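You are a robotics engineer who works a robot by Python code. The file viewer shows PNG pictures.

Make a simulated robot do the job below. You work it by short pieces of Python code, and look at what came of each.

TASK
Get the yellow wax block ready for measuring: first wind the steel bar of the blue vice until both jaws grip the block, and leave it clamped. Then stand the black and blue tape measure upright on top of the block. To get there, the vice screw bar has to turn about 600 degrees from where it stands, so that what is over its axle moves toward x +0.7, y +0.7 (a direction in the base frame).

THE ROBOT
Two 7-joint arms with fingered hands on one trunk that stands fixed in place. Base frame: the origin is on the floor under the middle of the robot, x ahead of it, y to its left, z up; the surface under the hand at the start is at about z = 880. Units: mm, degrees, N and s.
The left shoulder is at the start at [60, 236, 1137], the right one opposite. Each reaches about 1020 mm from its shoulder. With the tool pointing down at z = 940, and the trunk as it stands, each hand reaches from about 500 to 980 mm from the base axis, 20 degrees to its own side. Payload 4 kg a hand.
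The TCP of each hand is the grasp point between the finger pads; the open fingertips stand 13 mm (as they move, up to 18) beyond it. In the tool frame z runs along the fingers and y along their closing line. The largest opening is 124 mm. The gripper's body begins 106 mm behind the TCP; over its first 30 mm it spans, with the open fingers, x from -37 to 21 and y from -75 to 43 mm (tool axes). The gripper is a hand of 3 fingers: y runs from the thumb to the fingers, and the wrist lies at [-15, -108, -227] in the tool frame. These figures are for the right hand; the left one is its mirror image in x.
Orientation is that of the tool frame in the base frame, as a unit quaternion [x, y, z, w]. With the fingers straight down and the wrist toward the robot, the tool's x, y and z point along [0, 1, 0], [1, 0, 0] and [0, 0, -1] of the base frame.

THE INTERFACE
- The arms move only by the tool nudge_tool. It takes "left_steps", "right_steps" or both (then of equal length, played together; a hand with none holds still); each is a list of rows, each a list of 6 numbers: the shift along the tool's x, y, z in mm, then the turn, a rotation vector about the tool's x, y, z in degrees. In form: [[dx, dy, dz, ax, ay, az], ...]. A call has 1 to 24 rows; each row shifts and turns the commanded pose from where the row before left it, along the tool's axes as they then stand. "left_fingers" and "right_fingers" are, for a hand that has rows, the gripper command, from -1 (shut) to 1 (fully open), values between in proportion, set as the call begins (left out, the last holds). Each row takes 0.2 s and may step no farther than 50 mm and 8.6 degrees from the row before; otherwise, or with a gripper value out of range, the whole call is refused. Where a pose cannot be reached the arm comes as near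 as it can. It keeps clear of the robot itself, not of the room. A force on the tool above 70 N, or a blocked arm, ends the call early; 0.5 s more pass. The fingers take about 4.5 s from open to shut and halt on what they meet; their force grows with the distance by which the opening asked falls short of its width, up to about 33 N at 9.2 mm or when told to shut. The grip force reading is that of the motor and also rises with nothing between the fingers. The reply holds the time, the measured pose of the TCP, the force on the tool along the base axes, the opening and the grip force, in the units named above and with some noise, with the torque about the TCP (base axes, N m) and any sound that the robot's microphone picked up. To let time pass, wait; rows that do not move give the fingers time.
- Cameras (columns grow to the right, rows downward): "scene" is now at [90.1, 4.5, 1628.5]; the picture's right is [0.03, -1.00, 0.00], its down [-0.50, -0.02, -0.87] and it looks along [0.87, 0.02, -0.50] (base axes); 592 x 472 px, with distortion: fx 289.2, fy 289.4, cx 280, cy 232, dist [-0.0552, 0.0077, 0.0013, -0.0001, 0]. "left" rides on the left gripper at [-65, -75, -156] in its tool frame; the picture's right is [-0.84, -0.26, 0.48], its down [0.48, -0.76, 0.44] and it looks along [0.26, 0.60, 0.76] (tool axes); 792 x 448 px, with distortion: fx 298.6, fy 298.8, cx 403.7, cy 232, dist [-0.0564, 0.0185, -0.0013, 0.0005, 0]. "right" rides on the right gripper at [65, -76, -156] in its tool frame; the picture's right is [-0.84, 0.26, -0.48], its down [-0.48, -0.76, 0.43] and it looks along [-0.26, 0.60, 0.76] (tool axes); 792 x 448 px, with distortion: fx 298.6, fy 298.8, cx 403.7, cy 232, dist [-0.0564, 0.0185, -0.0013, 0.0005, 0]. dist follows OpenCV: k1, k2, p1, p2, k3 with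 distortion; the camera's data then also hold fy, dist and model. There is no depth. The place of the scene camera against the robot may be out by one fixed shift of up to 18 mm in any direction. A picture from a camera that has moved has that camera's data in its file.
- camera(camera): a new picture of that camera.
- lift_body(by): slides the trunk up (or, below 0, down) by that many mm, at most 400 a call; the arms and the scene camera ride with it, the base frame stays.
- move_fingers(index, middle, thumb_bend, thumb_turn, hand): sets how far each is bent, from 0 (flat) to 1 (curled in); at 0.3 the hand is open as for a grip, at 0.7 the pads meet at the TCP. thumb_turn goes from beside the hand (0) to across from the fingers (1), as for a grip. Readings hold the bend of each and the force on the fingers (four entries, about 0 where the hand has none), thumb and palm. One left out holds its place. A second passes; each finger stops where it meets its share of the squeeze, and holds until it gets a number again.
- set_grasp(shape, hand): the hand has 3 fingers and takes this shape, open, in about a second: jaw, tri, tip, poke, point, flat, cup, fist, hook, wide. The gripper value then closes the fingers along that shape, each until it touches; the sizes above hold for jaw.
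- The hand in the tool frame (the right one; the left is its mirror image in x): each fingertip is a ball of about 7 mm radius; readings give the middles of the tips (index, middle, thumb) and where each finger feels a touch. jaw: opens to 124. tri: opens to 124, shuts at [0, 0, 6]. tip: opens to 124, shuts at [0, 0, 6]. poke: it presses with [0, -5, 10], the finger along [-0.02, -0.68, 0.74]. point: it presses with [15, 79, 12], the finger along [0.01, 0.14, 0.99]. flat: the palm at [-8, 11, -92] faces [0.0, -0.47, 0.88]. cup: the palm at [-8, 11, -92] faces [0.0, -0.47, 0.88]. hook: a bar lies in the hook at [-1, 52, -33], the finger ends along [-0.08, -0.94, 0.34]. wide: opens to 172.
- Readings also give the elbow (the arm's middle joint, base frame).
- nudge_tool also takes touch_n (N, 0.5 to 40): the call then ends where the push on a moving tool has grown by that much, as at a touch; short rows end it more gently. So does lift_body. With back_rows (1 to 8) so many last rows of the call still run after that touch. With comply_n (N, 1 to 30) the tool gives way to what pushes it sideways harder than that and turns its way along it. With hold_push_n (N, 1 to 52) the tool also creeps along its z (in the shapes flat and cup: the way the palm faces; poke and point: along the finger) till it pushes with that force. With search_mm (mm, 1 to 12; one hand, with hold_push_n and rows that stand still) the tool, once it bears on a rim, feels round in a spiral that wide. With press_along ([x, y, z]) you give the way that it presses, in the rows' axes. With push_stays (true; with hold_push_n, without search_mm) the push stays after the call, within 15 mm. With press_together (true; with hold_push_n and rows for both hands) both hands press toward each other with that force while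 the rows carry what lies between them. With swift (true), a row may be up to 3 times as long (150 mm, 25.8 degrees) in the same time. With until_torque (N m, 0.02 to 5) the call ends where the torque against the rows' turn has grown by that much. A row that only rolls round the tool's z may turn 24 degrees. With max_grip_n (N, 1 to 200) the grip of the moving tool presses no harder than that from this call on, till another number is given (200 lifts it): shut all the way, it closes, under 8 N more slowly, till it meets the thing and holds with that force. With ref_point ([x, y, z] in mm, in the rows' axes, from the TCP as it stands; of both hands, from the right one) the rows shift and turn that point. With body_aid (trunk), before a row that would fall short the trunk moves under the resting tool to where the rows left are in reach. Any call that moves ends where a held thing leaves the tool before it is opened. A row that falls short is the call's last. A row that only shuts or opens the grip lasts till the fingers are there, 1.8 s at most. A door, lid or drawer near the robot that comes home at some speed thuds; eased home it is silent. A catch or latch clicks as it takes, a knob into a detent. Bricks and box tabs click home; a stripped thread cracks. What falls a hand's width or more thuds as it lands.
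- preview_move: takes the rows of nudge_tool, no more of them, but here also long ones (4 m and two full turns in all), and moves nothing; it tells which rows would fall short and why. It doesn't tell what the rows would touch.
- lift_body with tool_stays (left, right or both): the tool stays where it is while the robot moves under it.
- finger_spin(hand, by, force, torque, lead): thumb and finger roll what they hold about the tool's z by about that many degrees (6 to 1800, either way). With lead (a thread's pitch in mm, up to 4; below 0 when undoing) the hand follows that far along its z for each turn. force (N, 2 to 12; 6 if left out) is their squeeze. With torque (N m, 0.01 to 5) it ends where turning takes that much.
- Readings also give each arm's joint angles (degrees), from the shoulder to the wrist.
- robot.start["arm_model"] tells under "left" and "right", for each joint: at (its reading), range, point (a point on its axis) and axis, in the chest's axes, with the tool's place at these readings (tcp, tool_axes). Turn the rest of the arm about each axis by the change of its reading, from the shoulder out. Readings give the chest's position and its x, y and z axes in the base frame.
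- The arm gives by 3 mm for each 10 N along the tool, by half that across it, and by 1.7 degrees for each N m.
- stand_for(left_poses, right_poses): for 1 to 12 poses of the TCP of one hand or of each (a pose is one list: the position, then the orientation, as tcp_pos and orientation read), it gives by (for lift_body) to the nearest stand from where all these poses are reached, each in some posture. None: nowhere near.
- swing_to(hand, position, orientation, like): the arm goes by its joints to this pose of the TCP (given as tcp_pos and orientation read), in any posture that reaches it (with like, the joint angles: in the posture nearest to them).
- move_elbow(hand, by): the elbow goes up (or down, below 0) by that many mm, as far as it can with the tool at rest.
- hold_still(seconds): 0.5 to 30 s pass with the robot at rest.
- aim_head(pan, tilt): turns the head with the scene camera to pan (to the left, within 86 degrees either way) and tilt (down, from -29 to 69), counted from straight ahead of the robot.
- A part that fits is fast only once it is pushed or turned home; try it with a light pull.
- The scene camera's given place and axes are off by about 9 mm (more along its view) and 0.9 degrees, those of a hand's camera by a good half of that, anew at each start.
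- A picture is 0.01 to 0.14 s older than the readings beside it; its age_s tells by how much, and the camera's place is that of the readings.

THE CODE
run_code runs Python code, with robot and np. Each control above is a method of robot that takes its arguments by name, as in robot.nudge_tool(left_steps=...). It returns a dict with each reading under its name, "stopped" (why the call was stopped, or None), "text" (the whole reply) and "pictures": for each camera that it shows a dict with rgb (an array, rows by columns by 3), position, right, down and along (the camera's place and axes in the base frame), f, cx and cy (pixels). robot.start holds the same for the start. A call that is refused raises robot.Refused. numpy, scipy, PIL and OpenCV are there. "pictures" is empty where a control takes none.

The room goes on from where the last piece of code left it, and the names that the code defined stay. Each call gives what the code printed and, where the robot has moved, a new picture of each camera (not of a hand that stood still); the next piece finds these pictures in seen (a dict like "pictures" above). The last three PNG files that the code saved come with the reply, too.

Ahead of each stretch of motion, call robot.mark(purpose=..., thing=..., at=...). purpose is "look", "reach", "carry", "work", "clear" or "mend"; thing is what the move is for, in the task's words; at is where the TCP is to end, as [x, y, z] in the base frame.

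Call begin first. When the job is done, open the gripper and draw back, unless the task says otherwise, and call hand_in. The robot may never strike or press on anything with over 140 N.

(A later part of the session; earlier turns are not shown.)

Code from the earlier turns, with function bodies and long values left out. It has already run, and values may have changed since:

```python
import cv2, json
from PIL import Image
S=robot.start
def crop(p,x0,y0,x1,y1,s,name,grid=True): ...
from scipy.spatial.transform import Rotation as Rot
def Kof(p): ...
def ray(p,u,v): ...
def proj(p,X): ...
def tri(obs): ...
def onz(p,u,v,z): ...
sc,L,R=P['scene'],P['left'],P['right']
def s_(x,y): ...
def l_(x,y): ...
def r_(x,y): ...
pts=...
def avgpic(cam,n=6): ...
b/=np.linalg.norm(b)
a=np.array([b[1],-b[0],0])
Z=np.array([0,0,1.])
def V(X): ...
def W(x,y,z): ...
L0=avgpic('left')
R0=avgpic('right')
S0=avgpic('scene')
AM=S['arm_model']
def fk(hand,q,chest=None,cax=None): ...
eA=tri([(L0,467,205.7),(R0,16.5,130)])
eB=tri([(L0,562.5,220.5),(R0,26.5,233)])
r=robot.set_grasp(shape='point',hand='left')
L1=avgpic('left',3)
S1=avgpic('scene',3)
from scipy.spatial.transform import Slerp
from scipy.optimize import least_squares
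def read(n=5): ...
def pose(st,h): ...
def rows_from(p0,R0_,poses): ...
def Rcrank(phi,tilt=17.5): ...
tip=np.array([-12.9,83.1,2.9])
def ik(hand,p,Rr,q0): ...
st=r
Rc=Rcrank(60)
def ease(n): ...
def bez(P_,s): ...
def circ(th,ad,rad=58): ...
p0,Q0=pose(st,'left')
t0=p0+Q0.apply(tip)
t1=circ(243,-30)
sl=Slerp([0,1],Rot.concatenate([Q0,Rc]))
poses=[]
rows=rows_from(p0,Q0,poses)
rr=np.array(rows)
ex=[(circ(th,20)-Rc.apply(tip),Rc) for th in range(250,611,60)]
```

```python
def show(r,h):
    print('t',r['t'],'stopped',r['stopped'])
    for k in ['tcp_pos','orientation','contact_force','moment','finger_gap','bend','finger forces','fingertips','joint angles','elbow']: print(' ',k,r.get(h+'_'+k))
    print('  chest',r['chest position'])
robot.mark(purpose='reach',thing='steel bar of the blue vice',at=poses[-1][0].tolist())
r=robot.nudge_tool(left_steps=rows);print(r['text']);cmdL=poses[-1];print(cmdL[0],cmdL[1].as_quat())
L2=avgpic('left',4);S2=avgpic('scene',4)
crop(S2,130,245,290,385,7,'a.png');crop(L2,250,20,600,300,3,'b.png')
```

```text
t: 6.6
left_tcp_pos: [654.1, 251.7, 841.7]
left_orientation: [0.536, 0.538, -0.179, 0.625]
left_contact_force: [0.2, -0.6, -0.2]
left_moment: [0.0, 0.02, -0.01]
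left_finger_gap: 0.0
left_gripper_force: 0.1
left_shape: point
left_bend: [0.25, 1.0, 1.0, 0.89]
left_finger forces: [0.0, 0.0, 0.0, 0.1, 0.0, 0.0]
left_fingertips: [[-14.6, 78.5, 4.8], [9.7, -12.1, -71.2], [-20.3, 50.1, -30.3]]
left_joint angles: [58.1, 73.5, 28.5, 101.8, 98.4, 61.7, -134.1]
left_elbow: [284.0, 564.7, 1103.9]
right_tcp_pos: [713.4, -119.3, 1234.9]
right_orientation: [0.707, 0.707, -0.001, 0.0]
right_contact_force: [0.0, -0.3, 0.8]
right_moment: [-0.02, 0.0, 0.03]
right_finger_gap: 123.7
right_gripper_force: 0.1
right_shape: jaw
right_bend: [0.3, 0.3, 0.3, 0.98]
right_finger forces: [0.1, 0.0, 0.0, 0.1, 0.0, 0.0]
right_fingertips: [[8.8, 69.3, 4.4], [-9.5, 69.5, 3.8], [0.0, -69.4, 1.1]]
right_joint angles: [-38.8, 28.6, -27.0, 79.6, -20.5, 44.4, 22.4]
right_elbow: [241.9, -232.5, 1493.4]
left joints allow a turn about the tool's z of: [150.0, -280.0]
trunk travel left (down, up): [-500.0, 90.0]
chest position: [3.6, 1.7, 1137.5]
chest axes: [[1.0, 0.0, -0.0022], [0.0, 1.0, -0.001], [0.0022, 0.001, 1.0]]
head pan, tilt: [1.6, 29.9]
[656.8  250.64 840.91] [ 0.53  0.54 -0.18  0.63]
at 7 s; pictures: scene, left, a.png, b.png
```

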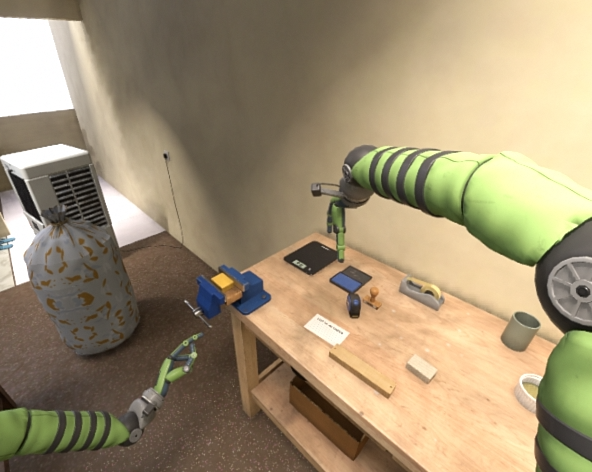

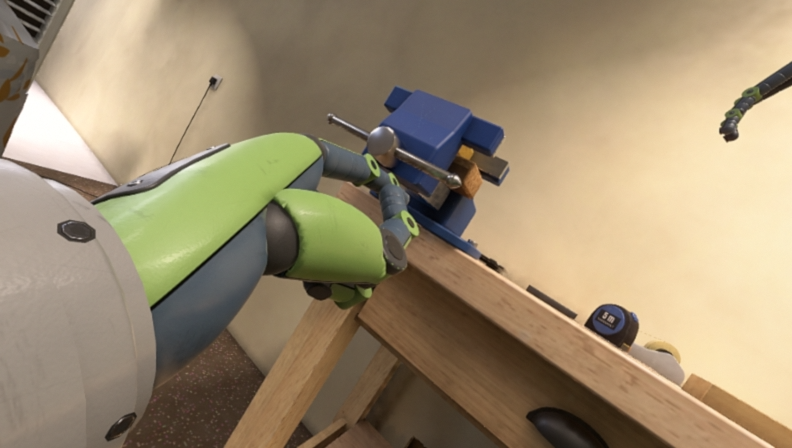

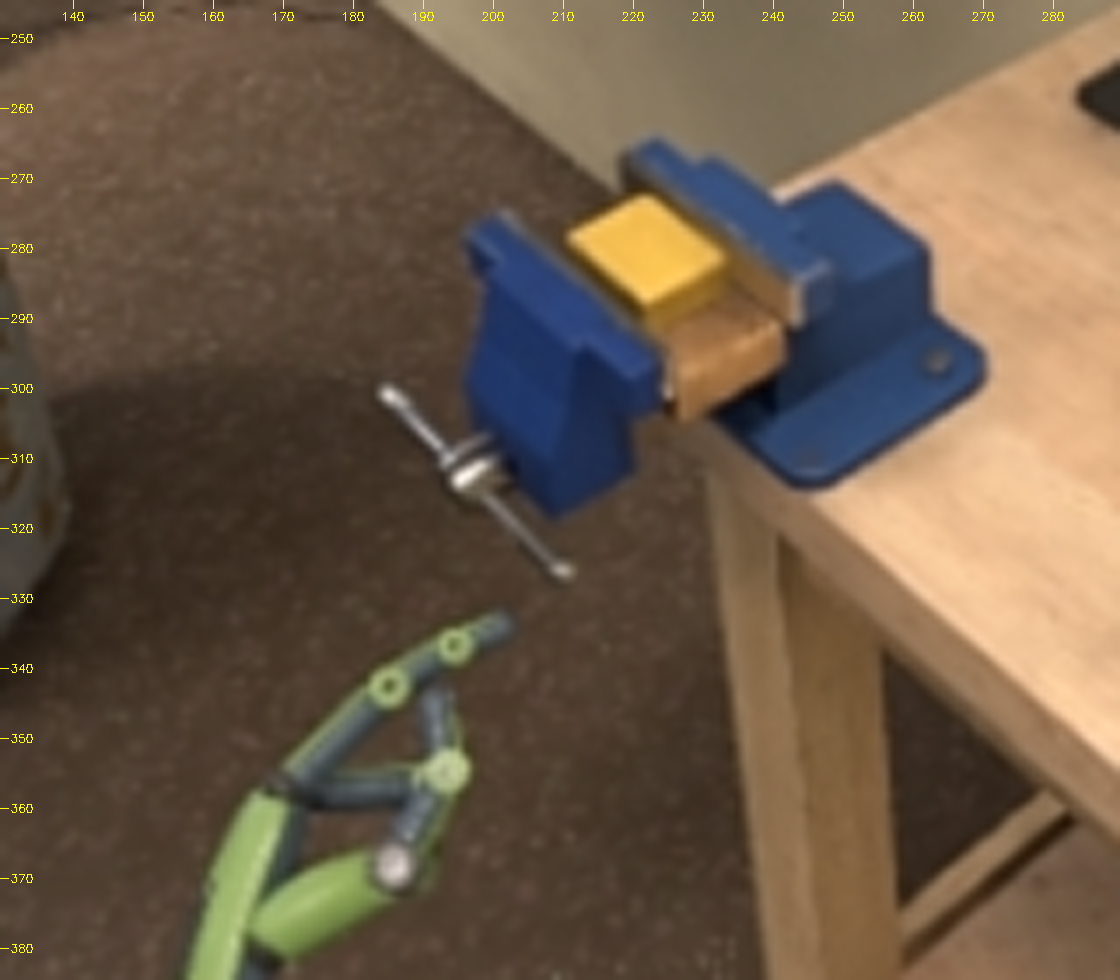

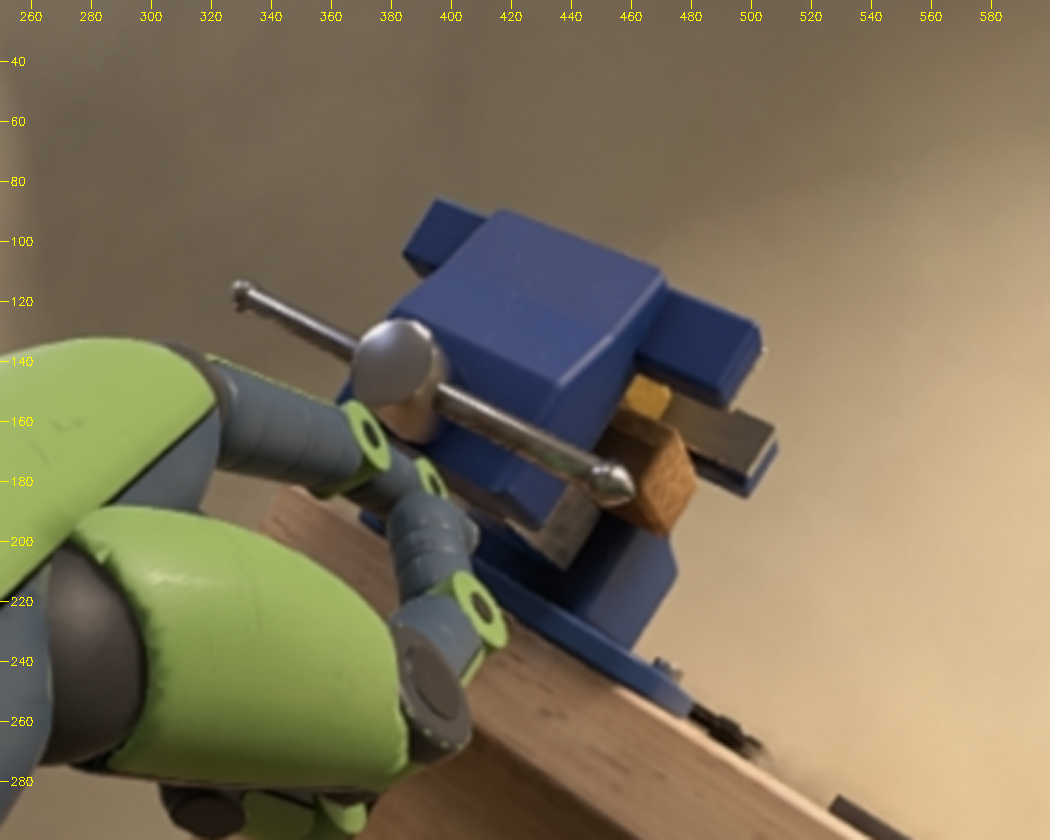

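```python
st=r
tip=np.array([-14.6,78.5,4.8])
pL,QL=pose(st,'left');tipW=pL+QL.apply(tip);print('tip',V(tipW))
def corr(p,x):
    M=np.stack([p['right'],p['down'],p['along']],1)
    q=dict(p);q['position']=p['position']+M@x[:3];M2=M@Rot.from_rotvec(x[3:],degrees=True).as_matrix()
    q['right'],q['down'],q['along']=M2.T;return q
def l2(x,y): return (L2,250+x/3-.5,20+y/3-.5)
def s2(x,y): return (S2,130+x/7-.5,245+y/7-.5)
for p_,n in [(sc,0),(S0,0),(S1,0),(S2,0),(L,1),(L0,1),(L1,1),(L2,1),(R,2),(R0,2)]: p_['id']=n
obs={k:list(v) for k,v in pts.items() if k!='hub'}
obs['endA']=[s2(390,396),(L0,467,205.7),(R0,16.5,130),l2(243,294)]
obs['endB']=[s2(563,571),(L0,562.5,220.5),(R0,26.5,233),l2(612,484)]
obs['fronttop']=[l_(512,555),r_(185,370),l2(661,270)]
obs['frontmid']=[l_(517,765),r_(158,478),l2(560,385)]
obs['jawc']=[l_(682,532),r_(244,470),l2(754,323)]
obs['thk']=[s2(449,770),l2(482,607)]
obs['ix1']=[s2(389,685),l2(371,435)]
obs['ix2']=[s2(454,645),l2(432,480)]
known=[(tipW,s2(497,626))]
pR,QR=pose(S,'right');pL0,QL0=pose(S,'left')
for nm,p_,T in [('R',R0,pR+QR.apply(S['right_fingertips'])),('L',L0,pL0+QL0.apply(S['left_fingertips'])),('SR',S0,pR+QR.apply(S['right_fingertips'])),('SL',S0,pL0+QL0.apply(S['left_fingertips']))]:
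    print(nm,proj(p_,T))
def overlay(p,X,box,s,name,col=(255,0,0),rad=None):
    x0,y0,x1,y1=box;crop(p,*box,s,name);im=np.array(Image.open(name))
    X=np.atleast_2d(X)
    for Xi,(u,v) in zip(X,proj(p,X)):
        c=(int((u-x0+.5)*s),int((v-y0+.5)*s));cv2.circle(im,c,2,col,-1)
        if rad: cv2.circle(im,c,int(s*p['f']*rad/((Xi-p['position'])@p['along'])),col,1)
    Image.fromarray(im).save(name);return im
i1=overlay(R0,pR+QR.apply(S['right_fingertips']),(330,170,470,448),4,'a.png',rad=7)
i2=overlay(L0,pL0+QL0.apply(S['left_fingertips']),(340,170,480,448),4,'a.png',rad=7)
Image.fromarray(np.hstack([i1,i2])).save('a.png')
i1=overlay(S0,pR+QR.apply(S['right_fingertips']),(310,190,370,290),8,'b.png',rad=7)
i2=overlay(S0,pL0+QL0.apply(S['left_fingertips']),(85,220,145,320),8,'b.png',rad=7)
Image.fromarray(np.hstack([i1,i2])).save('b.png')
```

```text
tip [-32.   -58.15 -26.51]
R [[413.1  213.93]
 [433.44 225.37]
 [362.73 428.48]]
L [[392.6  215.28]
 [374.51 226.36]
 [441.9  423.62]]
SR [[328.95 232.11]
 [335.61 232.  ]
 [339.71 260.6 ]]
SL [[136.15 267.82]
 [129.82 267.81]
 [103.48 305.5 ]]
at 7 s; pictures: a.png, b.png
```

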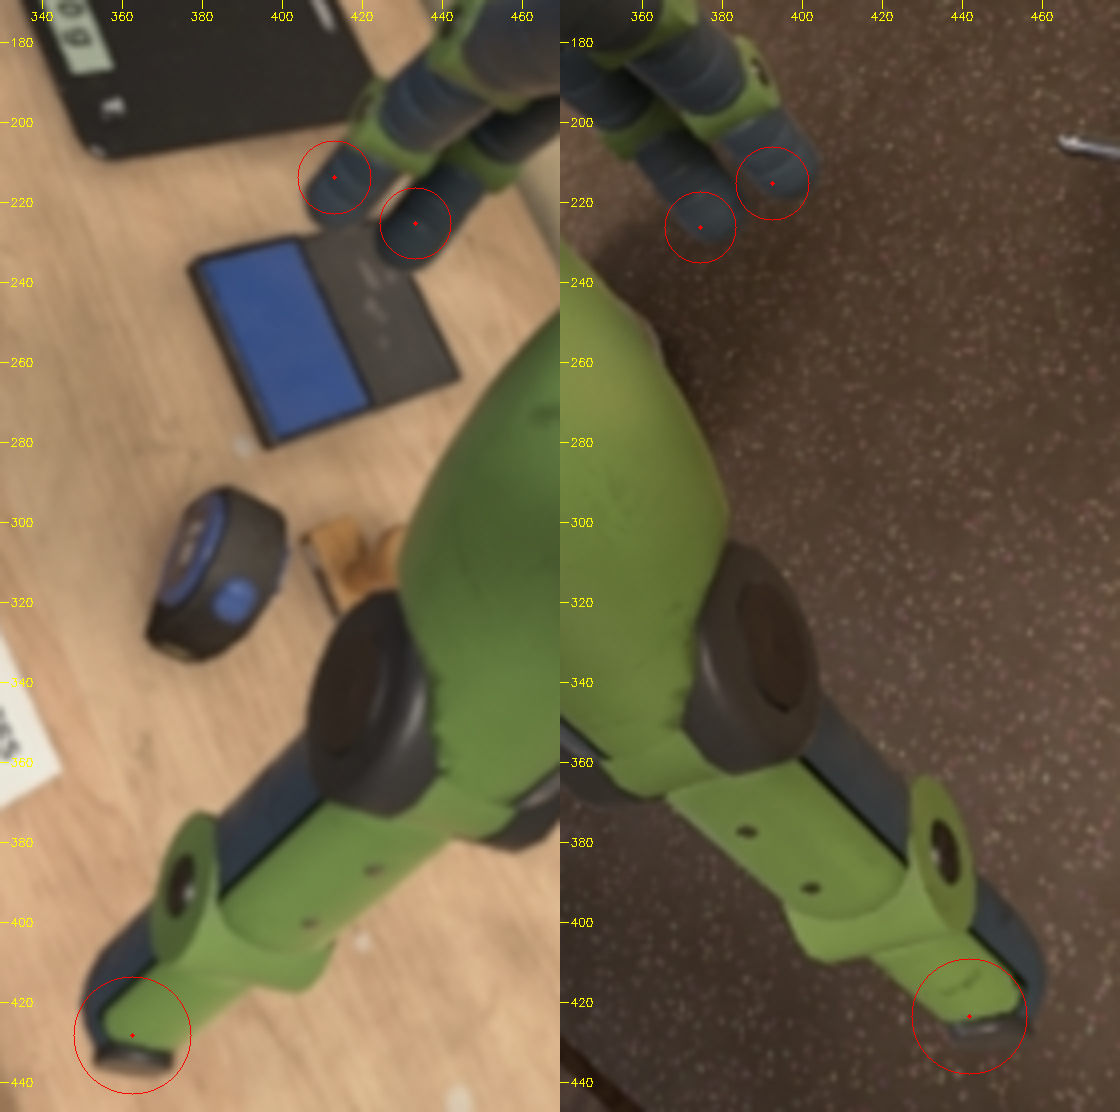

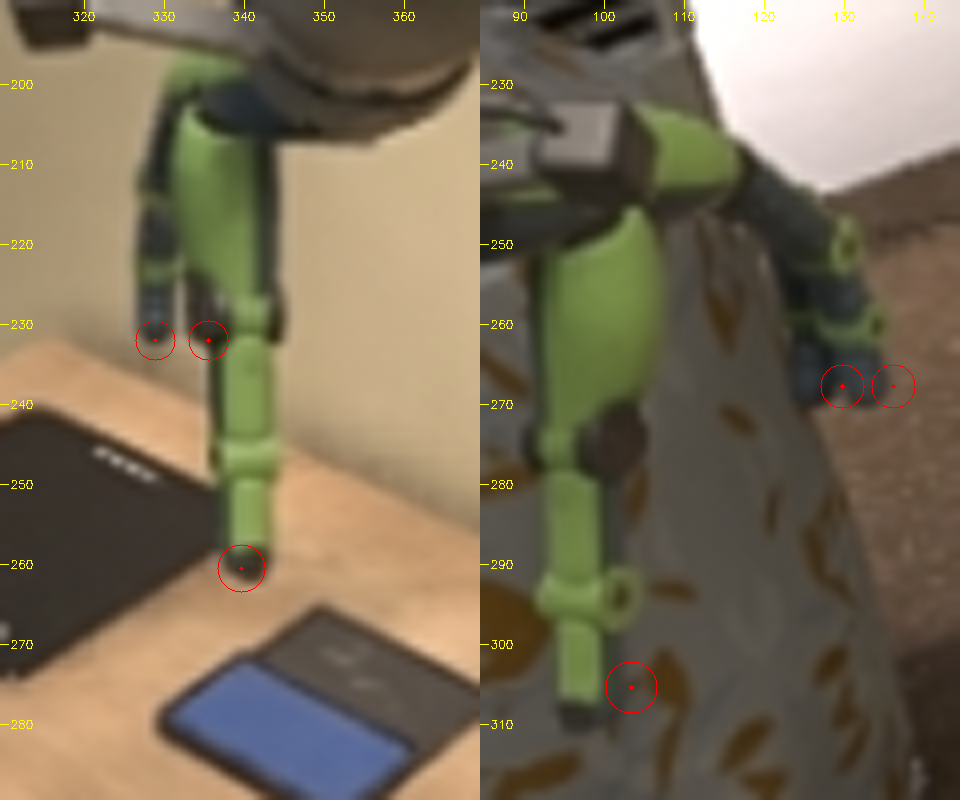

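```python
TR=pR+QR.apply([[8.4,69,4.8],[-9.2,69,4.8],[0,-69,1.7]]);TL=pL0+QL0.apply([[-8.4,69,4.8],[9,69,4.8],[0,-69,1.7]])
known=[(tipW,s2(497,626),0.7),
(TR[0],(R0,414,218.5),1.5),(TR[1],(R0,431.5,228.5),1.5),(TR[2],(R0,362.5,426),3),
(TL[0],(L0,396.3,211),1.5),(TL[1],(L0,377.3,222),1.5),(TL[2],(L0,448,418),3),
(TR[0],(S0,328.8,230),0.7),(TR[1],(S0,335,230.2),1),(TR[2],(S0,340,259.2),0.7),
(TL[0],(S0,132.3,267.5),0.8),(TL[1],(S0,126,267.5),0.8),(TL[2],(S0,97.5,307.7),0.8)]
def ba(obs,known):
    keys=list(obs);X0=np.array([tri(obs[k])[0] for k in keys])
    sig=np.array([[7,7,9,.6,.6,.6],[3,3,4,.35,.35,.35],[3,3,4,.35,.35,.35]])
    def res(x):
        c=x[:18].reshape(3,6);X=x[18:].reshape(-1,3);o=[(c/sig).ravel()]
        cache={}
        def C(p):
            if id(p) not in cache: cache[id(p)]=corr(p,c[p['id']])
            return cache[id(p)]
        for k,Xi in zip(keys,X):
            for p,u,v in obs[k]: o.append((proj(C(p),Xi)[0]-[u,v])/(0.6 if p['id']==0 else 0.9))
        for Xi,(p,u,v),s in known: o.append((proj(C(p),Xi)[0]-[u,v])/s)
        return np.concatenate(o)
    s=least_squares(res,np.r_[np.zeros(18),X0.ravel()],loss='soft_l1')
    return s.x[:18].reshape(3,6),dict(zip(keys,s.x[18:].reshape(-1,3))),s.fun
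CC,XX,fun=ba(obs,known);print(CC,np.sqrt(np.mean(fun**2)),np.abs(fun).max());print(fun[-26:])
for k in XX: print(k,XX[k],V(XX[k]))
print('tip',V(tipW),'thumb',V(pL+QL.apply(st['left_fingertips'][2])))
```

```text
[[ 1.71  4.11 14.96 -0.    0.09  0.47]
 [-2.63  3.36 -0.78  0.08 -0.04  0.17]
 [ 2.58 -1.58 -5.27  0.16 -0.83 -0.2 ]] 0.5089911380381563 2.369657664434845
[ 0.42  0.46 -0.02 -0.29  0.78  0.55 -0.03 -0.57 -0.23 -0.21 -0.04  0.03 -0.26  0.05  0.15  0.51  0.41  0.22 -0.01 -0.24  0.04  0.57 -0.5   0.43  0.51 -0.82]
endA [823.25 345.45 927.48] [-8.91 72.11  9.88]
endB [716.06 238.18 926.65] [ -7.37 -79.53   9.05]
blk1 [861.08 260.26 995.67] [78.41 39.48 78.07]
blk2 [895.37 226.92 995.91] [126.21  40.61  78.31]
blk3 [846.99 180.12 995.63] [125.75 -26.69  78.03]
blk4 [814.23 212.46 995.47] [ 79.73 -27.44  77.87]
bolt [881.21  85.21 901.33] [217.49 -68.71 -16.27]
fj1 [ 916.6   245.11 1003.57] [128.1   68.51  85.97]
fj2 [ 816.3   145.52 1003.91] [128.98 -72.83  86.31]
mj1 [ 872.47  291.57 1003.95] [64.02 69.54 86.35]
mj2 [ 772.52  191.24 1004.12] [ 65.68 -72.08  86.52]
fronttop [ 774.68  237.31 1004.02] [ 34.3  -38.28  86.42]
frontmid [758.57 252.62 950.64] [ 12.08 -39.06  33.04]
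jawc [ 757.06  207.58 1003.46] [ 43.18 -71.68  85.86]
thk [647.43 277.49 881.31] [ -83.49 -101.    -36.29]
ix1 [674.99 306.66 898.8 ] [-85.02 -60.9  -18.8 ]
ix2 [697.28 285.66 899.72] [-54.41 -59.69 -17.88]
tip [-32.   -58.15 -26.51] thumb [-74.04 -75.27 -29.74]
at 7 s; pictures: none, as the robot has not moved
```

```python
def camM(p): return np.stack([p['right'],p['down'],p['along']],1)
mount={}
for h,p_ in [('left',L),('right',R)]:
    pp,QQ=pose(S,h);mount[h]=(QQ.inv().apply(p_['position']-pp),QQ.inv()*Rot.from_matrix(camM(p_)));print(h,mount[h][0],mount[h][1].as_matrix().T)
p_=st['pictures']['left'];pp,QQ=pose(st,'left');print(QQ.inv().apply(p_['position']-pp),p_['position'],L2['position'],seen['left']['position'])
print([robot.camera(camera='left')['pictures']['left']['position'] for i in range(4)])
print(L['position'],L0['position'],L1['position'],R['position'],R0['position'],S0['position'],S2['position'])
R2=avgpic('right',4);R2['id']=2
crop(L2,560,40,792,400,3,'a.png');crop(R2,0,100,460,448,2,'b.png');crop(L0,520,0,792,130,4,'c.png')
```

```text
left [ -66.5  -77.3 -156.9] [[-0.84 -0.26  0.48]
 [ 0.48 -0.76  0.43]
 [ 0.25  0.6   0.76]]
right [  65.11  -76.21 -156.2 ] [[-0.84  0.26 -0.48]
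 [-0.48 -0.76  0.43]
 [-0.26  0.6   0.76]]
Traceback (most recent call last):
  File "code10", line 5, in <module>
    p_=st['pictures']['left'];pp,QQ=pose(st,'left');print(QQ.inv().apply(p_['position']-pp),p_['position'],L2['position'],seen['left']['position'])
       ~~~~~~~~~~~~~~^^^^^^^^
KeyError: 'left'
at 7 s; pictures: none, as the robot has not moved
```

```python
mount['left']=(np.array([-65.2,-75.5,-156.2]),mount['left'][1])
def pose_cam(p,h):
    Q=Rot.from_matrix(camM(p))*mount[h][1].inv();return p['position']-Q.apply(mount[h][0]),Q
print(pose_cam(L2,'left')[0],pose_cam(L2,'left')[1].as_quat(),pose_cam(L0,'left')[0],pose_cam(L1,'left')[0],pose_cam(R0,'right')[0])
print([robot.camera(camera='left')['pictures']['left']['position'] for i in range(4)])
print(L['position'],L0['position'],L1['position'],R['position'],R0['position'],S0['position'],S2['position'])
R2=avgpic('right',4);R2['id']=2
crop(L2,560,40,792,400,3,'a.png');crop(R2,0,100,460,448,2,'b.png');crop(L0,520,0,792,130,4,'c.png')
```

```text
[653.81 250.05 842.98] [-0.54 -0.54  0.18 -0.63] [ 587.7  391.3 1195.5] [ 588.36  392.09 1195.41] [ 713.6 -119.3 1234.7]
[array([494.9, 334.5, 887.3]), array([494.9, 334.5, 887.3]), array([494.9, 334.5, 887.3]), array([494.9, 334.5, 887.3])]
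[ 512.2  326.1 1351.7] [ 512.2  326.1 1351.7] [ 512.6  326.7 1351.4] [ 637.7  -54.3 1391.1] [ 637.7  -54.3 1391.1] [  90.1    4.5 1628.5] [  90.6    5.1 1629.1]
at 7 s; pictures: a.png, b.png, c.png
```

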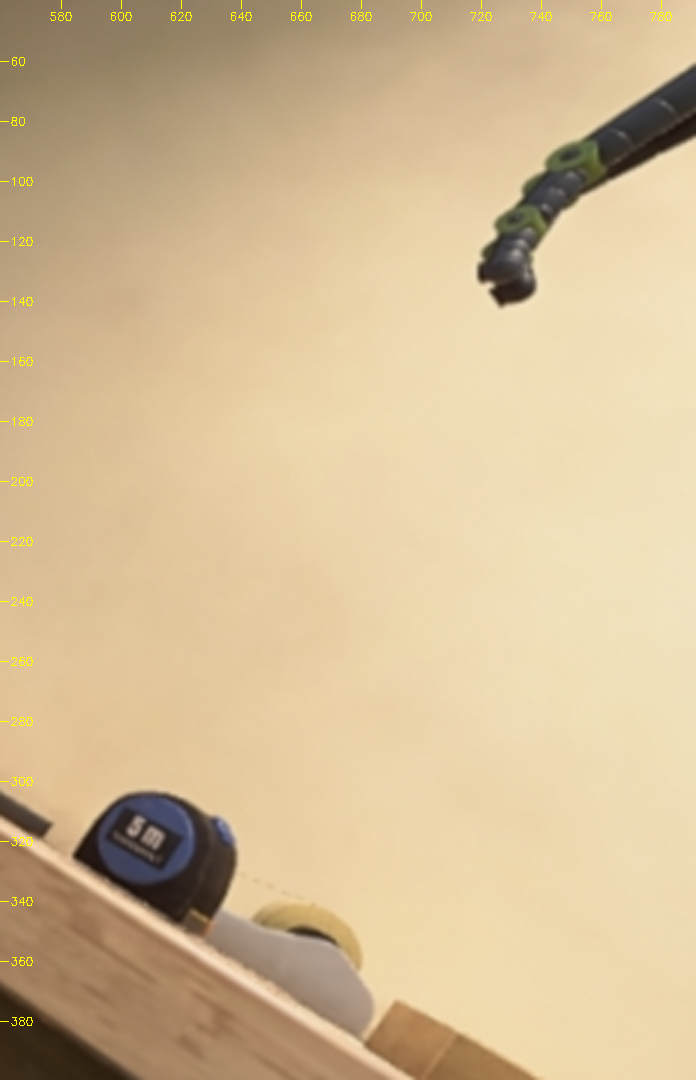

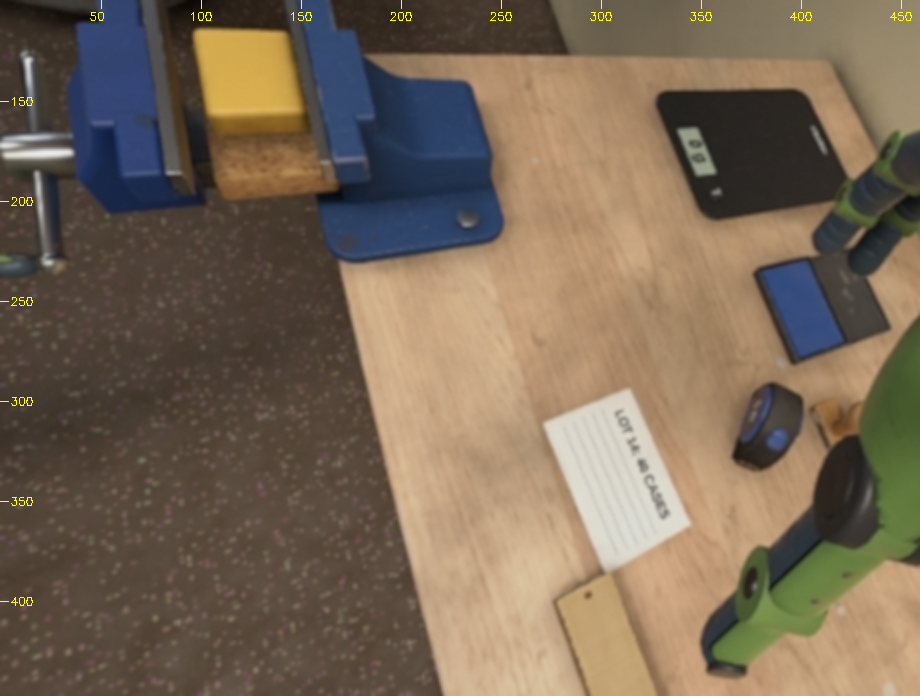

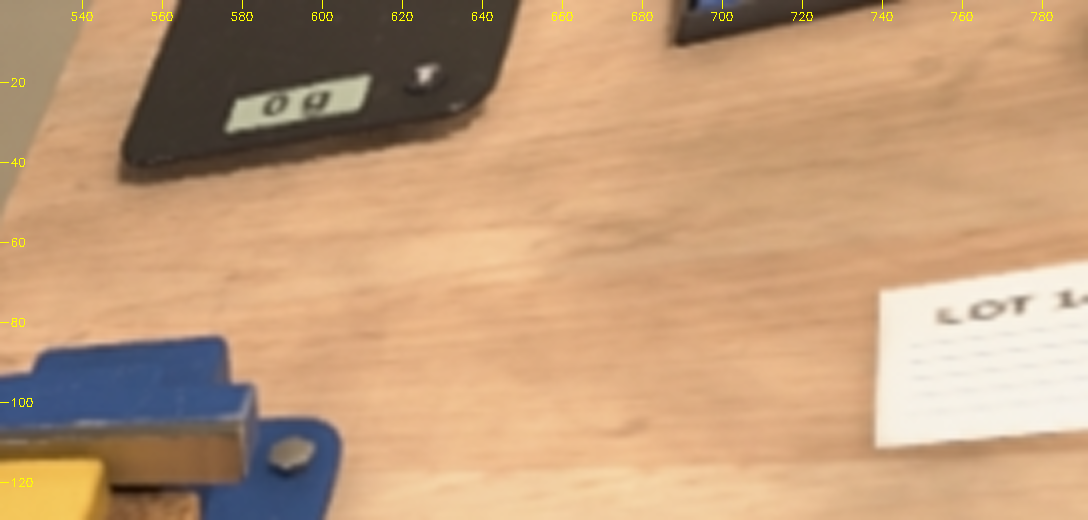

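```python
def r2(x,y): return (R2,x/2-.5,100+y/2-.5)
def l0c(x,y): return (L0,520+x/4-.5,y/4-.5)
def l2b(x,y): return (L2,560+x/3-.5,40+y/3-.5)
obs['card1']=[r2(543,424),l0c(875,447),(S0,304.3,326.3)]
obs['card2']=[r2(630,388),l0c(880,292),(S0,316.5,313.2)]
obs['T']=[r2(716,192),l0c(426,74)]
obs['lcd']=[r2(696,151),l0c(298,104)]
obs['btn']=[(R0,388,319.3),(S0,355.2,301.3),l2b(222,832)]
obs['lab']=[(R0,376,305.5),l2b(145,838)]
known2=known+[(TR[0],l2b(510,263),2),(TR[1],l2b(516,283),2),(tipW,r2(14,266),3)]
CC,XX,fun=ba(obs,known2);print(CC,np.sqrt(np.mean(fun**2)),np.abs(fun).max());print(fun[-32:])
for k in XX: print(k,XX[k],V(XX[k]))
overlay(corr(R2,CC[2]),[tipW,XX['endA'],XX['endB']],(0,115,90,250),7,'a.png',rad=7);
```

```text
[[ 2.05  3.73 15.71 -0.06  0.07  0.52]
 [-2.74  3.28 -0.7   0.03 -0.02  0.19]
 [ 2.38 -1.5  -5.9   0.22 -0.74 -0.29]] 0.4949970477040288 2.1280991310488853
[ 0.55  0.38 -0.13 -0.13  0.62  0.71 -0.08 -0.76 -0.19 -0.3  -0.   -0.05 -0.19  0.03  0.24  0.24  0.49  0.02  0.11 -0.43 -0.04  0.59 -0.59  0.47  0.4  -0.68
 -0.81  0.32  0.66  0.66  0.78 -0.01]
endA [823.05 345.32 927.23] [-8.96 71.88  9.63]
endB [716.03 238.13 926.39] [ -7.36 -79.58   8.79]
blk1 [861.03 260.42 995.3 ] [78.25 39.55 77.7 ]
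blk2 [895.37 227.1  995.52] [126.09  40.74  77.92]
blk3 [847.02 180.25 995.2 ] [125.69 -26.57  77.6 ]
blk4 [814.21 212.58 995.06] [ 79.63 -27.37  77.46]
bolt [881.54  85.21 900.55] [217.72 -68.47 -17.05]
fj1 [ 916.57  245.3  1003.23] [127.93  68.62  85.63]
fj2 [ 816.35  145.62 1003.49] [128.94 -72.73  85.89]
mj1 [ 872.36  291.73 1003.62] [63.83 69.56 86.02]
mj2 [ 772.49  191.34 1003.72] [ 65.59 -72.03  86.12]
fronttop [ 774.52  237.32 1003.72] [ 34.18 -38.38  86.12]
frontmid [758.54 252.59 950.4 ] [ 12.09 -39.11  32.8 ]
jawc [ 756.93  207.59 1003.15] [ 43.09 -71.77  85.55]
thk [647.23 277.62 881.24] [ -83.72 -101.06  -36.36]
ix1 [674.84 306.7  898.7 ] [-85.15 -60.99 -18.9 ]
ix2 [697.07 285.72 899.61] [-54.61 -59.8  -17.99]
card1 [762.89 -53.03 879.4 ] [ 233.34 -249.98  -38.2 ]
card2 [ 819.7  -101.14  881.19] [ 307.47 -243.11  -36.41]
T [1042.2   -87.29  901.98] [453.37 -74.54 -15.62]
lcd [1078.41  -48.1   900.35] [450.73 -21.25 -17.25]
btn [ 815.39 -224.28  939.73] [ 392.38 -332.4    22.13]
lab [ 837.28 -203.92  914.53] [ 393.17 -302.51   -3.07]
at 7 s; pictures: a.png
```

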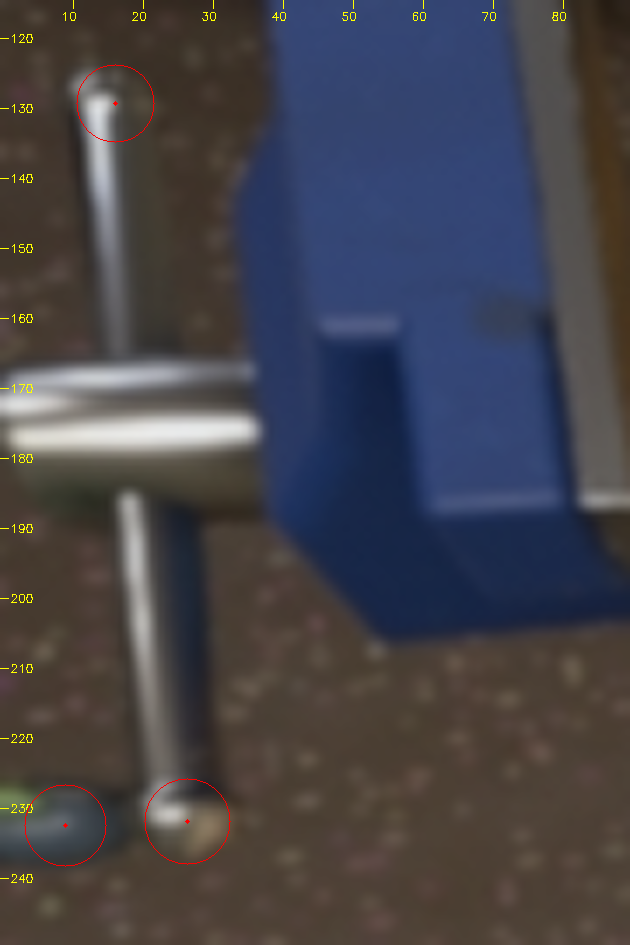

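```python
hub=(XX['endA']+XX['endB'])/2+np.array([.4,.4,0])
b=np.array([1,1,0])/2**.5;a=np.array([1,-1,0])/2**.5
pitch=9.0;th0=257.0;RAD=57
def tipat(th,depth=12): return circ(th,depth+pitch*max(0,th-th0)/360,RAD)
p0=(pose(st,'left')[0]+pose_cam(L2,'left')[0])/2;Q0=pose(st,'left')[1]
t0=p0+Q0.apply(tip);print(V(t0))
poses=[]
for s in np.arange(1,6)/5: poses.append((bez([t0,circ(236,12,RAD+1),tipat(250)],s)-Rc.apply(tip),Rc))
for th in np.arange(260,381,10): poses.append((tipat(th)-Rc.apply(tip),Rc))
print([V(x+Rc.apply(tip)) for x,_ in poses[:6]])
robot.mark(purpose='work',thing='steel bar of the blue vice',at=poses[-1][0].tolist())
r=robot.nudge_tool(left_steps=rows_from(p0,Q0,poses),touch_n=18);show(r,'left');cmdL=poses[-1];thc=380
def crankstate(r):
    p,Q=pose(r,'left');t=V(p+Q.apply(r['left_fingertips'][0]));th=np.degrees(np.arctan2(t[1],t[2]))
    F=np.array(r['left_contact_force']);tn=np.cos(np.radians(th))*b-np.sin(np.radians(th))*Z;rd=np.sin(np.radians(th))*b+np.cos(np.radians(th))*Z
    M=np.array(r['left_moment'])+np.cross((p-hub)/1000,F)
    print('tip',t,'th %.1f r %.1f  Ft %.1f Fr %.1f Fa %.1f  torque %.2f'%(th%360,np.hypot(*t[1:]),F@tn,F@rd,F@a,M@a),'cmd err',p-cmdL[0])
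crankstate(r);print(r['text'][-500:])
def views():
    global Sx,Rx,Lx
    Sx=corr(avgpic('scene',3),CC[0]);Rx=corr(avgpic('right',3),CC[2]);Lx=corr(avgpic('left',3),CC[1])
    crop(Sx,150,245,290,365,7,'a.png');crop(Rx,0,70,260,250,4,'b.png')
views()
```

```text
[-23.89 -55.31 -35.09]
[array([-10.97, -52.93, -33.61]), array([ -0.92, -51.56, -31.32]), array([  6.26, -51.21, -28.2 ]), array([ 10.56, -51.88, -24.26]), array([ 12.  , -53.56, -19.5 ]), array([ 12.08, -56.13,  -9.9 ])]
t 14.1 stopped None
  tcp_pos [734.1, 275.8, 929.8]
  orientation [0.533, 0.538, -0.18, 0.628]
  contact_force [-1.3, -0.4, -0.1]
  moment [0.06, -0.05, -0.01]
  finger_gap 0.0
  bend [0.24, 1.0, 1.0, 0.89]
  finger forces [1.4, 0.0, 0.1, 0.1, 0.0, 0.1]
  fingertips [[-15.5, 79.0, 5.0], [9.7, -12.1, -71.2], [-20.3, 50.1, -30.3]]
  joint angles [53.8, 66.2, 34.0, 96.1, 101.4, 54.8, -123.9]
  elbow [299.9, 554.1, 1160.1]
  chest [3.7, 1.6, 1137.1]
tip [15.   19.23 53.27] th 19.8 r 56.6  Ft -1.1 Fr -0.5 Fa -0.6  torque 0.09 cmd err [-0.36 -0.16 -1.22]
0.3, 0.3, 0.3, 0.98]
right_finger forces: [0.1, 0.0, 0.1, 0.1, 0.1, 0.0]
right_fingertips: [[8.8, 69.3, 4.4], [-9.5, 69.5, 3.8], [0.0, -69.4, 1.1]]
right_joint angles: [-38.8, 28.6, -27.0, 79.6, -20.5, 44.5, 22.4]
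right_elbow: [241.6, -232.3, 1493.9]
left joints allow a turn about the tool's z of: [110.0, -360.0]
trunk travel left (down, up): [-500.0, 90.0]
chest position: [3.7, 1.6, 1137.1]
chest axes: [[1.0, 0.0, -0.0022], [0.0, 1.0, -0.0009], [0.0022, 0.0009, 1.0]]
head pan, tilt: [1.6, 29.9]
at 14 s; pictures: scene, left, a.png, b.png
```

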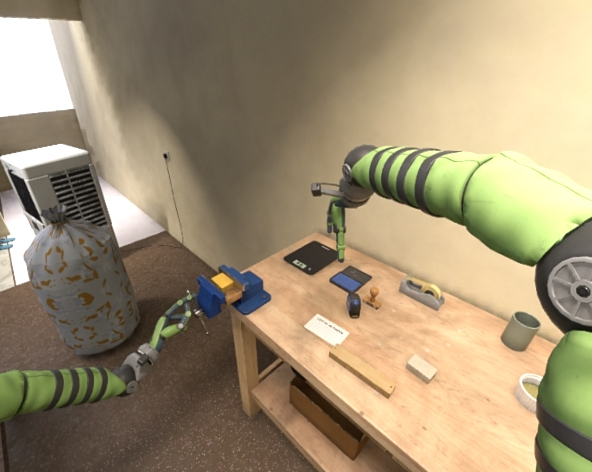

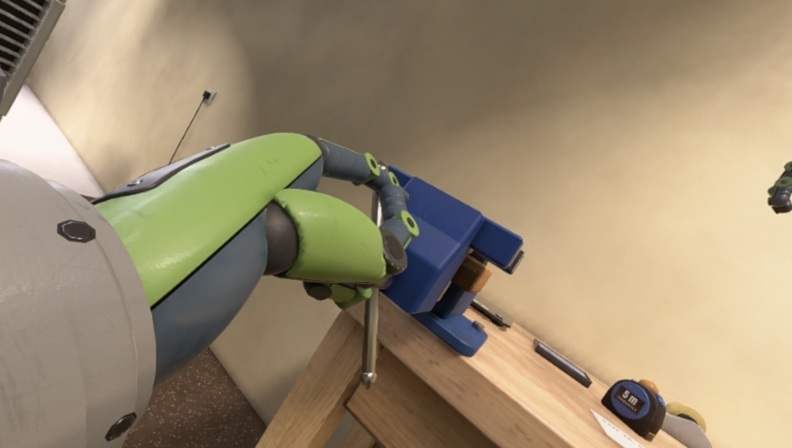

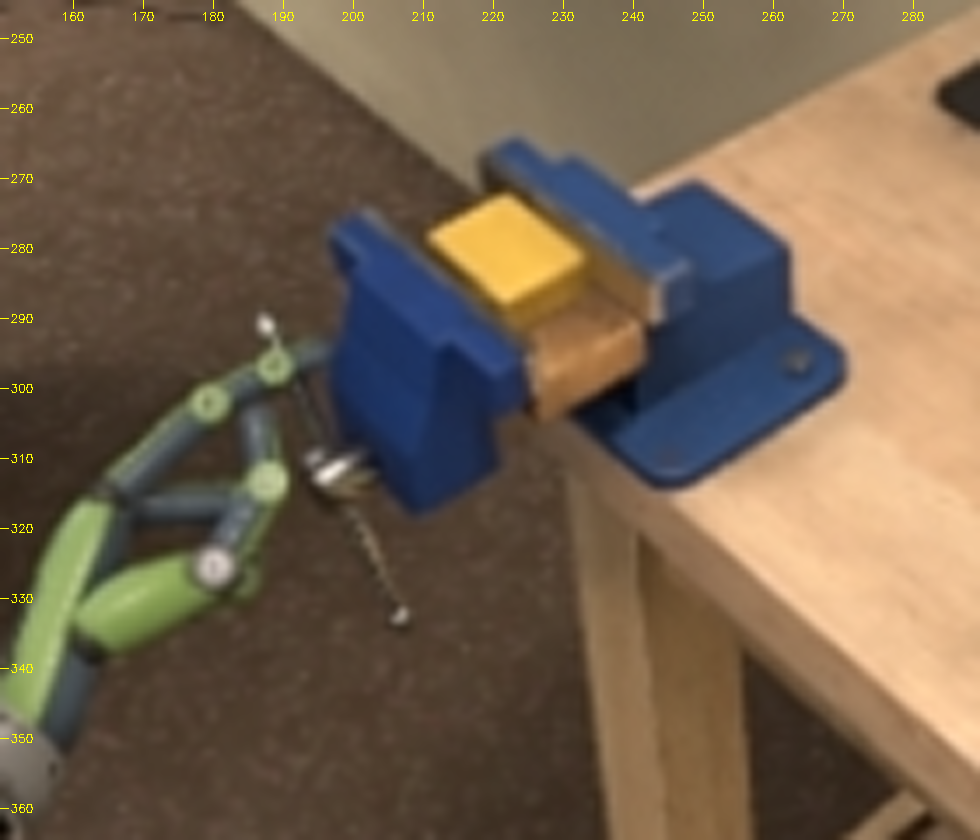

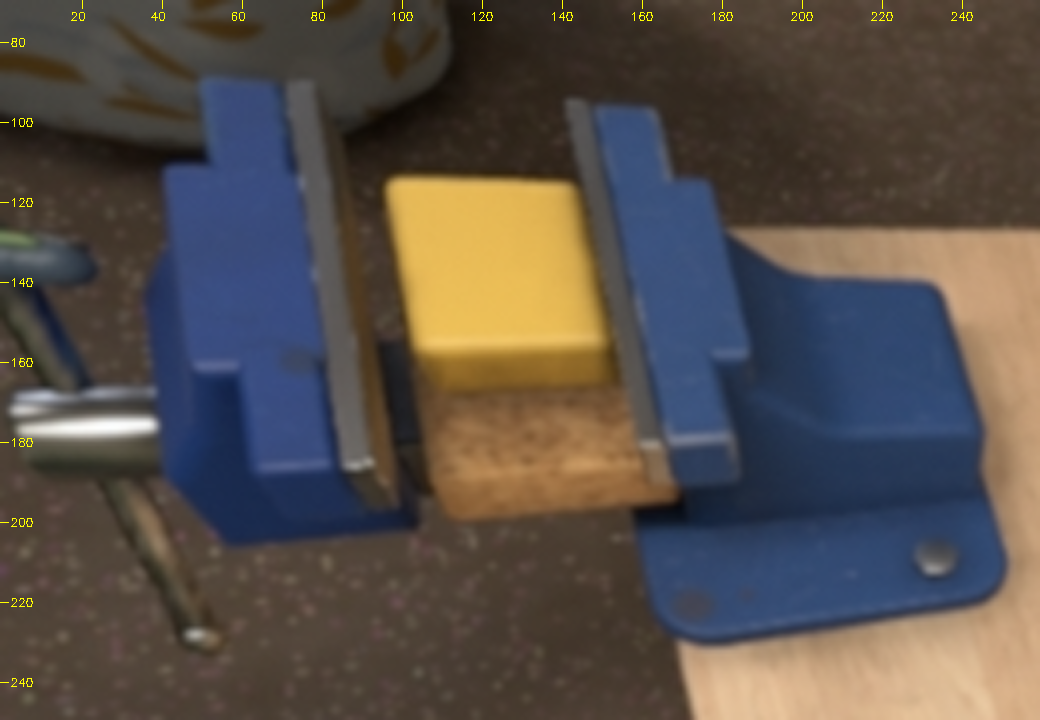

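```python
R0c=corr(R0,CC[2])
def topview(p,z,arange=(20,190),brange=(-90,90),s=5):
    A_,B_=np.meshgrid(np.arange(*arange,1/s),np.arange(brange[1],brange[0],-1/s))
    X=hub+A_[...,None]*a+B_[...,None]*b;X[...,2]=z
    uv=proj(p,X.reshape(-1,3)).reshape(*A_.shape,2).astype(np.float32)
    return cv2.remap(p['rgb'],uv[...,0],uv[...,1],cv2.INTER_CUBIC)
def jawshift(p):
    T0=topview(R0c,1003.5).astype(np.float32);T1=topview(p,1003.5).astype(np.float32);out=[]
    for a0,a1 in [(40,73),(139,162)]:
        tp=T0[60:-60,(a0-20)*5:(a1-20)*5];m=cv2.matchTemplate(T1[:,(a0-26)*5:(a1+5)*5],tp,cv2.TM_CCOEFF_NORMED)
        _,v,_,loc=cv2.minMaxLoc(m);out.append((loc[0]/5-6,(loc[1]-60)/5,round(v,2)))
    return out
print(jawshift(Rx))
e=tri([(Sx,150+400/7-.5,245+617/7-.5),(Rx,201/4-.5,70+638/4-.5),(Lx,369,379.5)]);v=V(e[0]);print(v,e[1],np.hypot(*v[1:]),np.degrees(np.arctan2(v[1],v[2]))%360-90)
Image.fromarray(np.hstack([topview(R0c,1003.5),topview(Rx,1003.5)])).save('a.png')
```

```text
[(2.0, 0.2, 0.99), (0.0, 0.0, 1.0)]
[  1.19 -40.9  -60.99] [0.12 1.25 1.14] 73.43131277512244 123.84695224186123
at 14 s; pictures: a.png
```

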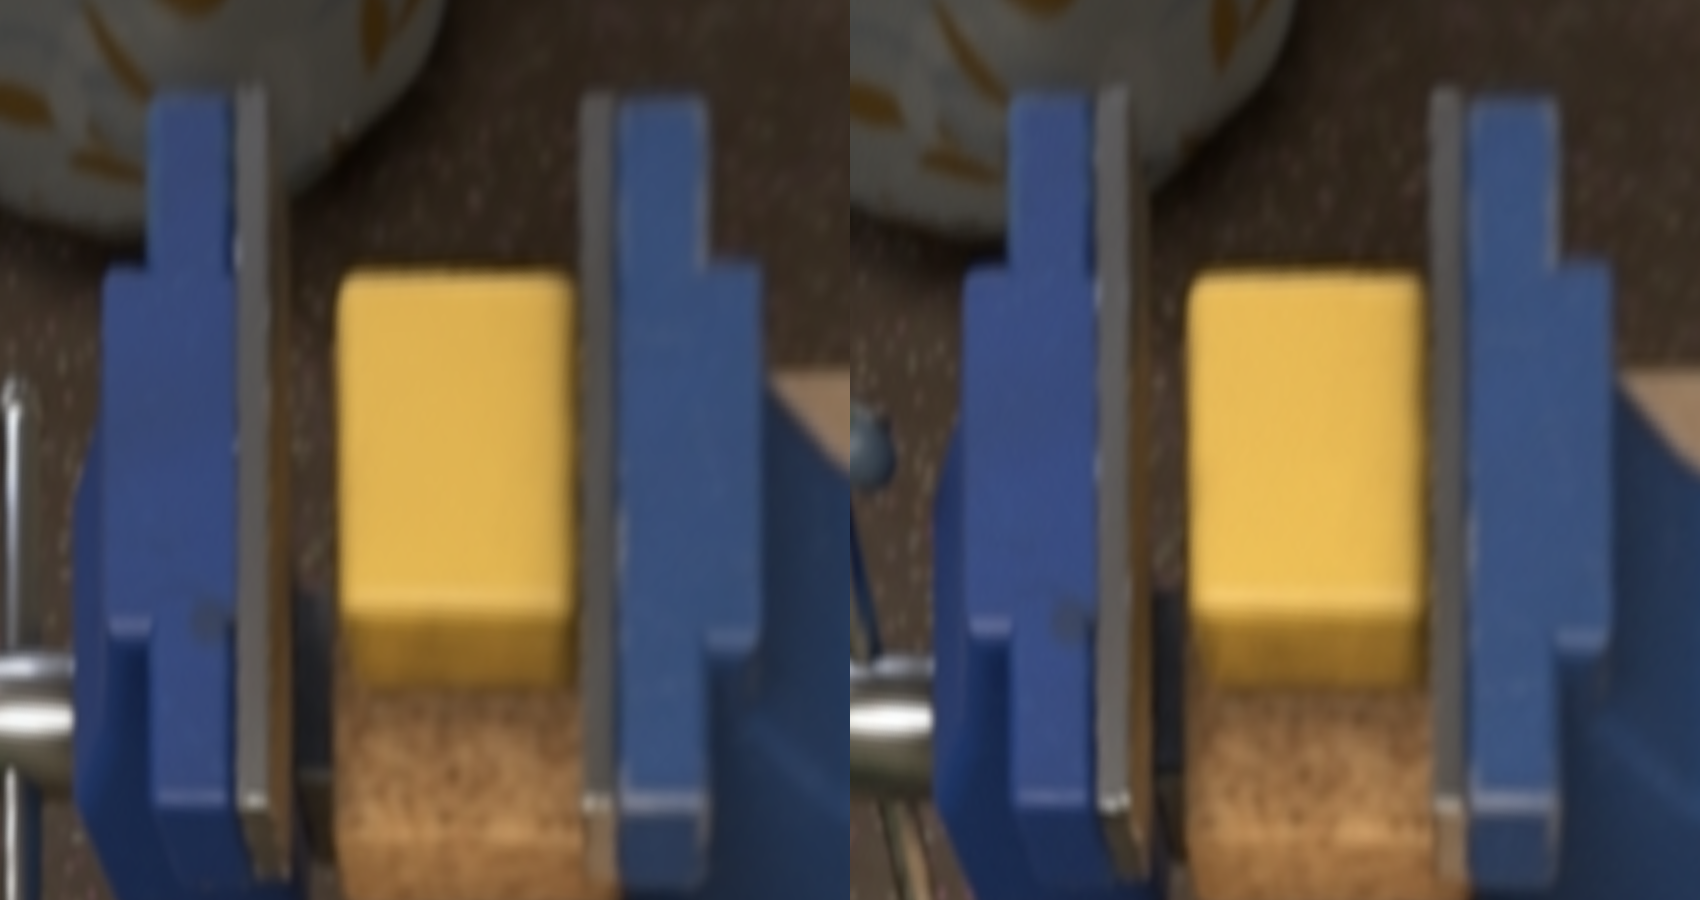

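```python
def tipat(th,depth=12): return circ(th,depth+2.3+7.0*(th-380)/360,RAD)
steps=np.r_[6,11,[15.5]*20,11,7];ths=thc+np.cumsum(steps)
poses=[(tipat(th)-Rc.apply(tip),Rc) for th in ths]
robot.mark(purpose='work',thing='steel bar of the blue vice',at=poses[-1][0].tolist())
r=robot.nudge_tool(left_steps=rows_from(*cmdL,poses));show(r,'left');cmdL=poses[-1];thc=ths[-1]
crankstate(r);views();print(thc,thc-256,jawshift(Rx));print([l for l in r['text'].split('\n') if 'sound' in l or 'heard' in l])
Image.fromarray(topview(Rx,1003.5)).save('c.png')
```

```text
t 19.5 stopped None
  tcp_pos [728.8, 261.3, 933.7]
  orientation [0.534, 0.537, -0.179, 0.629]
  contact_force [-1.1, -0.8, 0.7]
  moment [0.08, -0.12, -0.02]
  finger_gap 0.0
  bend [0.23, 1.0, 1.0, 0.89]
  finger forces [1.5, 0.0, 0.1, 0.0, 0.1, 0.0]
  fingertips [[-14.4, 81.0, 3.0], [9.7, -12.1, -71.2], [-20.3, 50.1, -30.3]]
  joint angles [54.7, 66.7, 35.9, 98.3, 102.4, 53.6, -126.8]
  elbow [296.8, 557.8, 1156.6]
  chest [1.8, 0.9, 1137.0]
tip [20.15  7.78 57.71] th 7.7 r 58.2  Ft -1.4 Fr 0.5 Fa -0.2  torque 0.12 cmd err [ 0.41 -0.2  -0.54]
725.0 469.0 [(7.800000000000001, 0.0, 0.97), (0.0, 0.0, 1.0)]
[]
at 19 s; pictures: scene, left, a.png, b.png, c.png
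```

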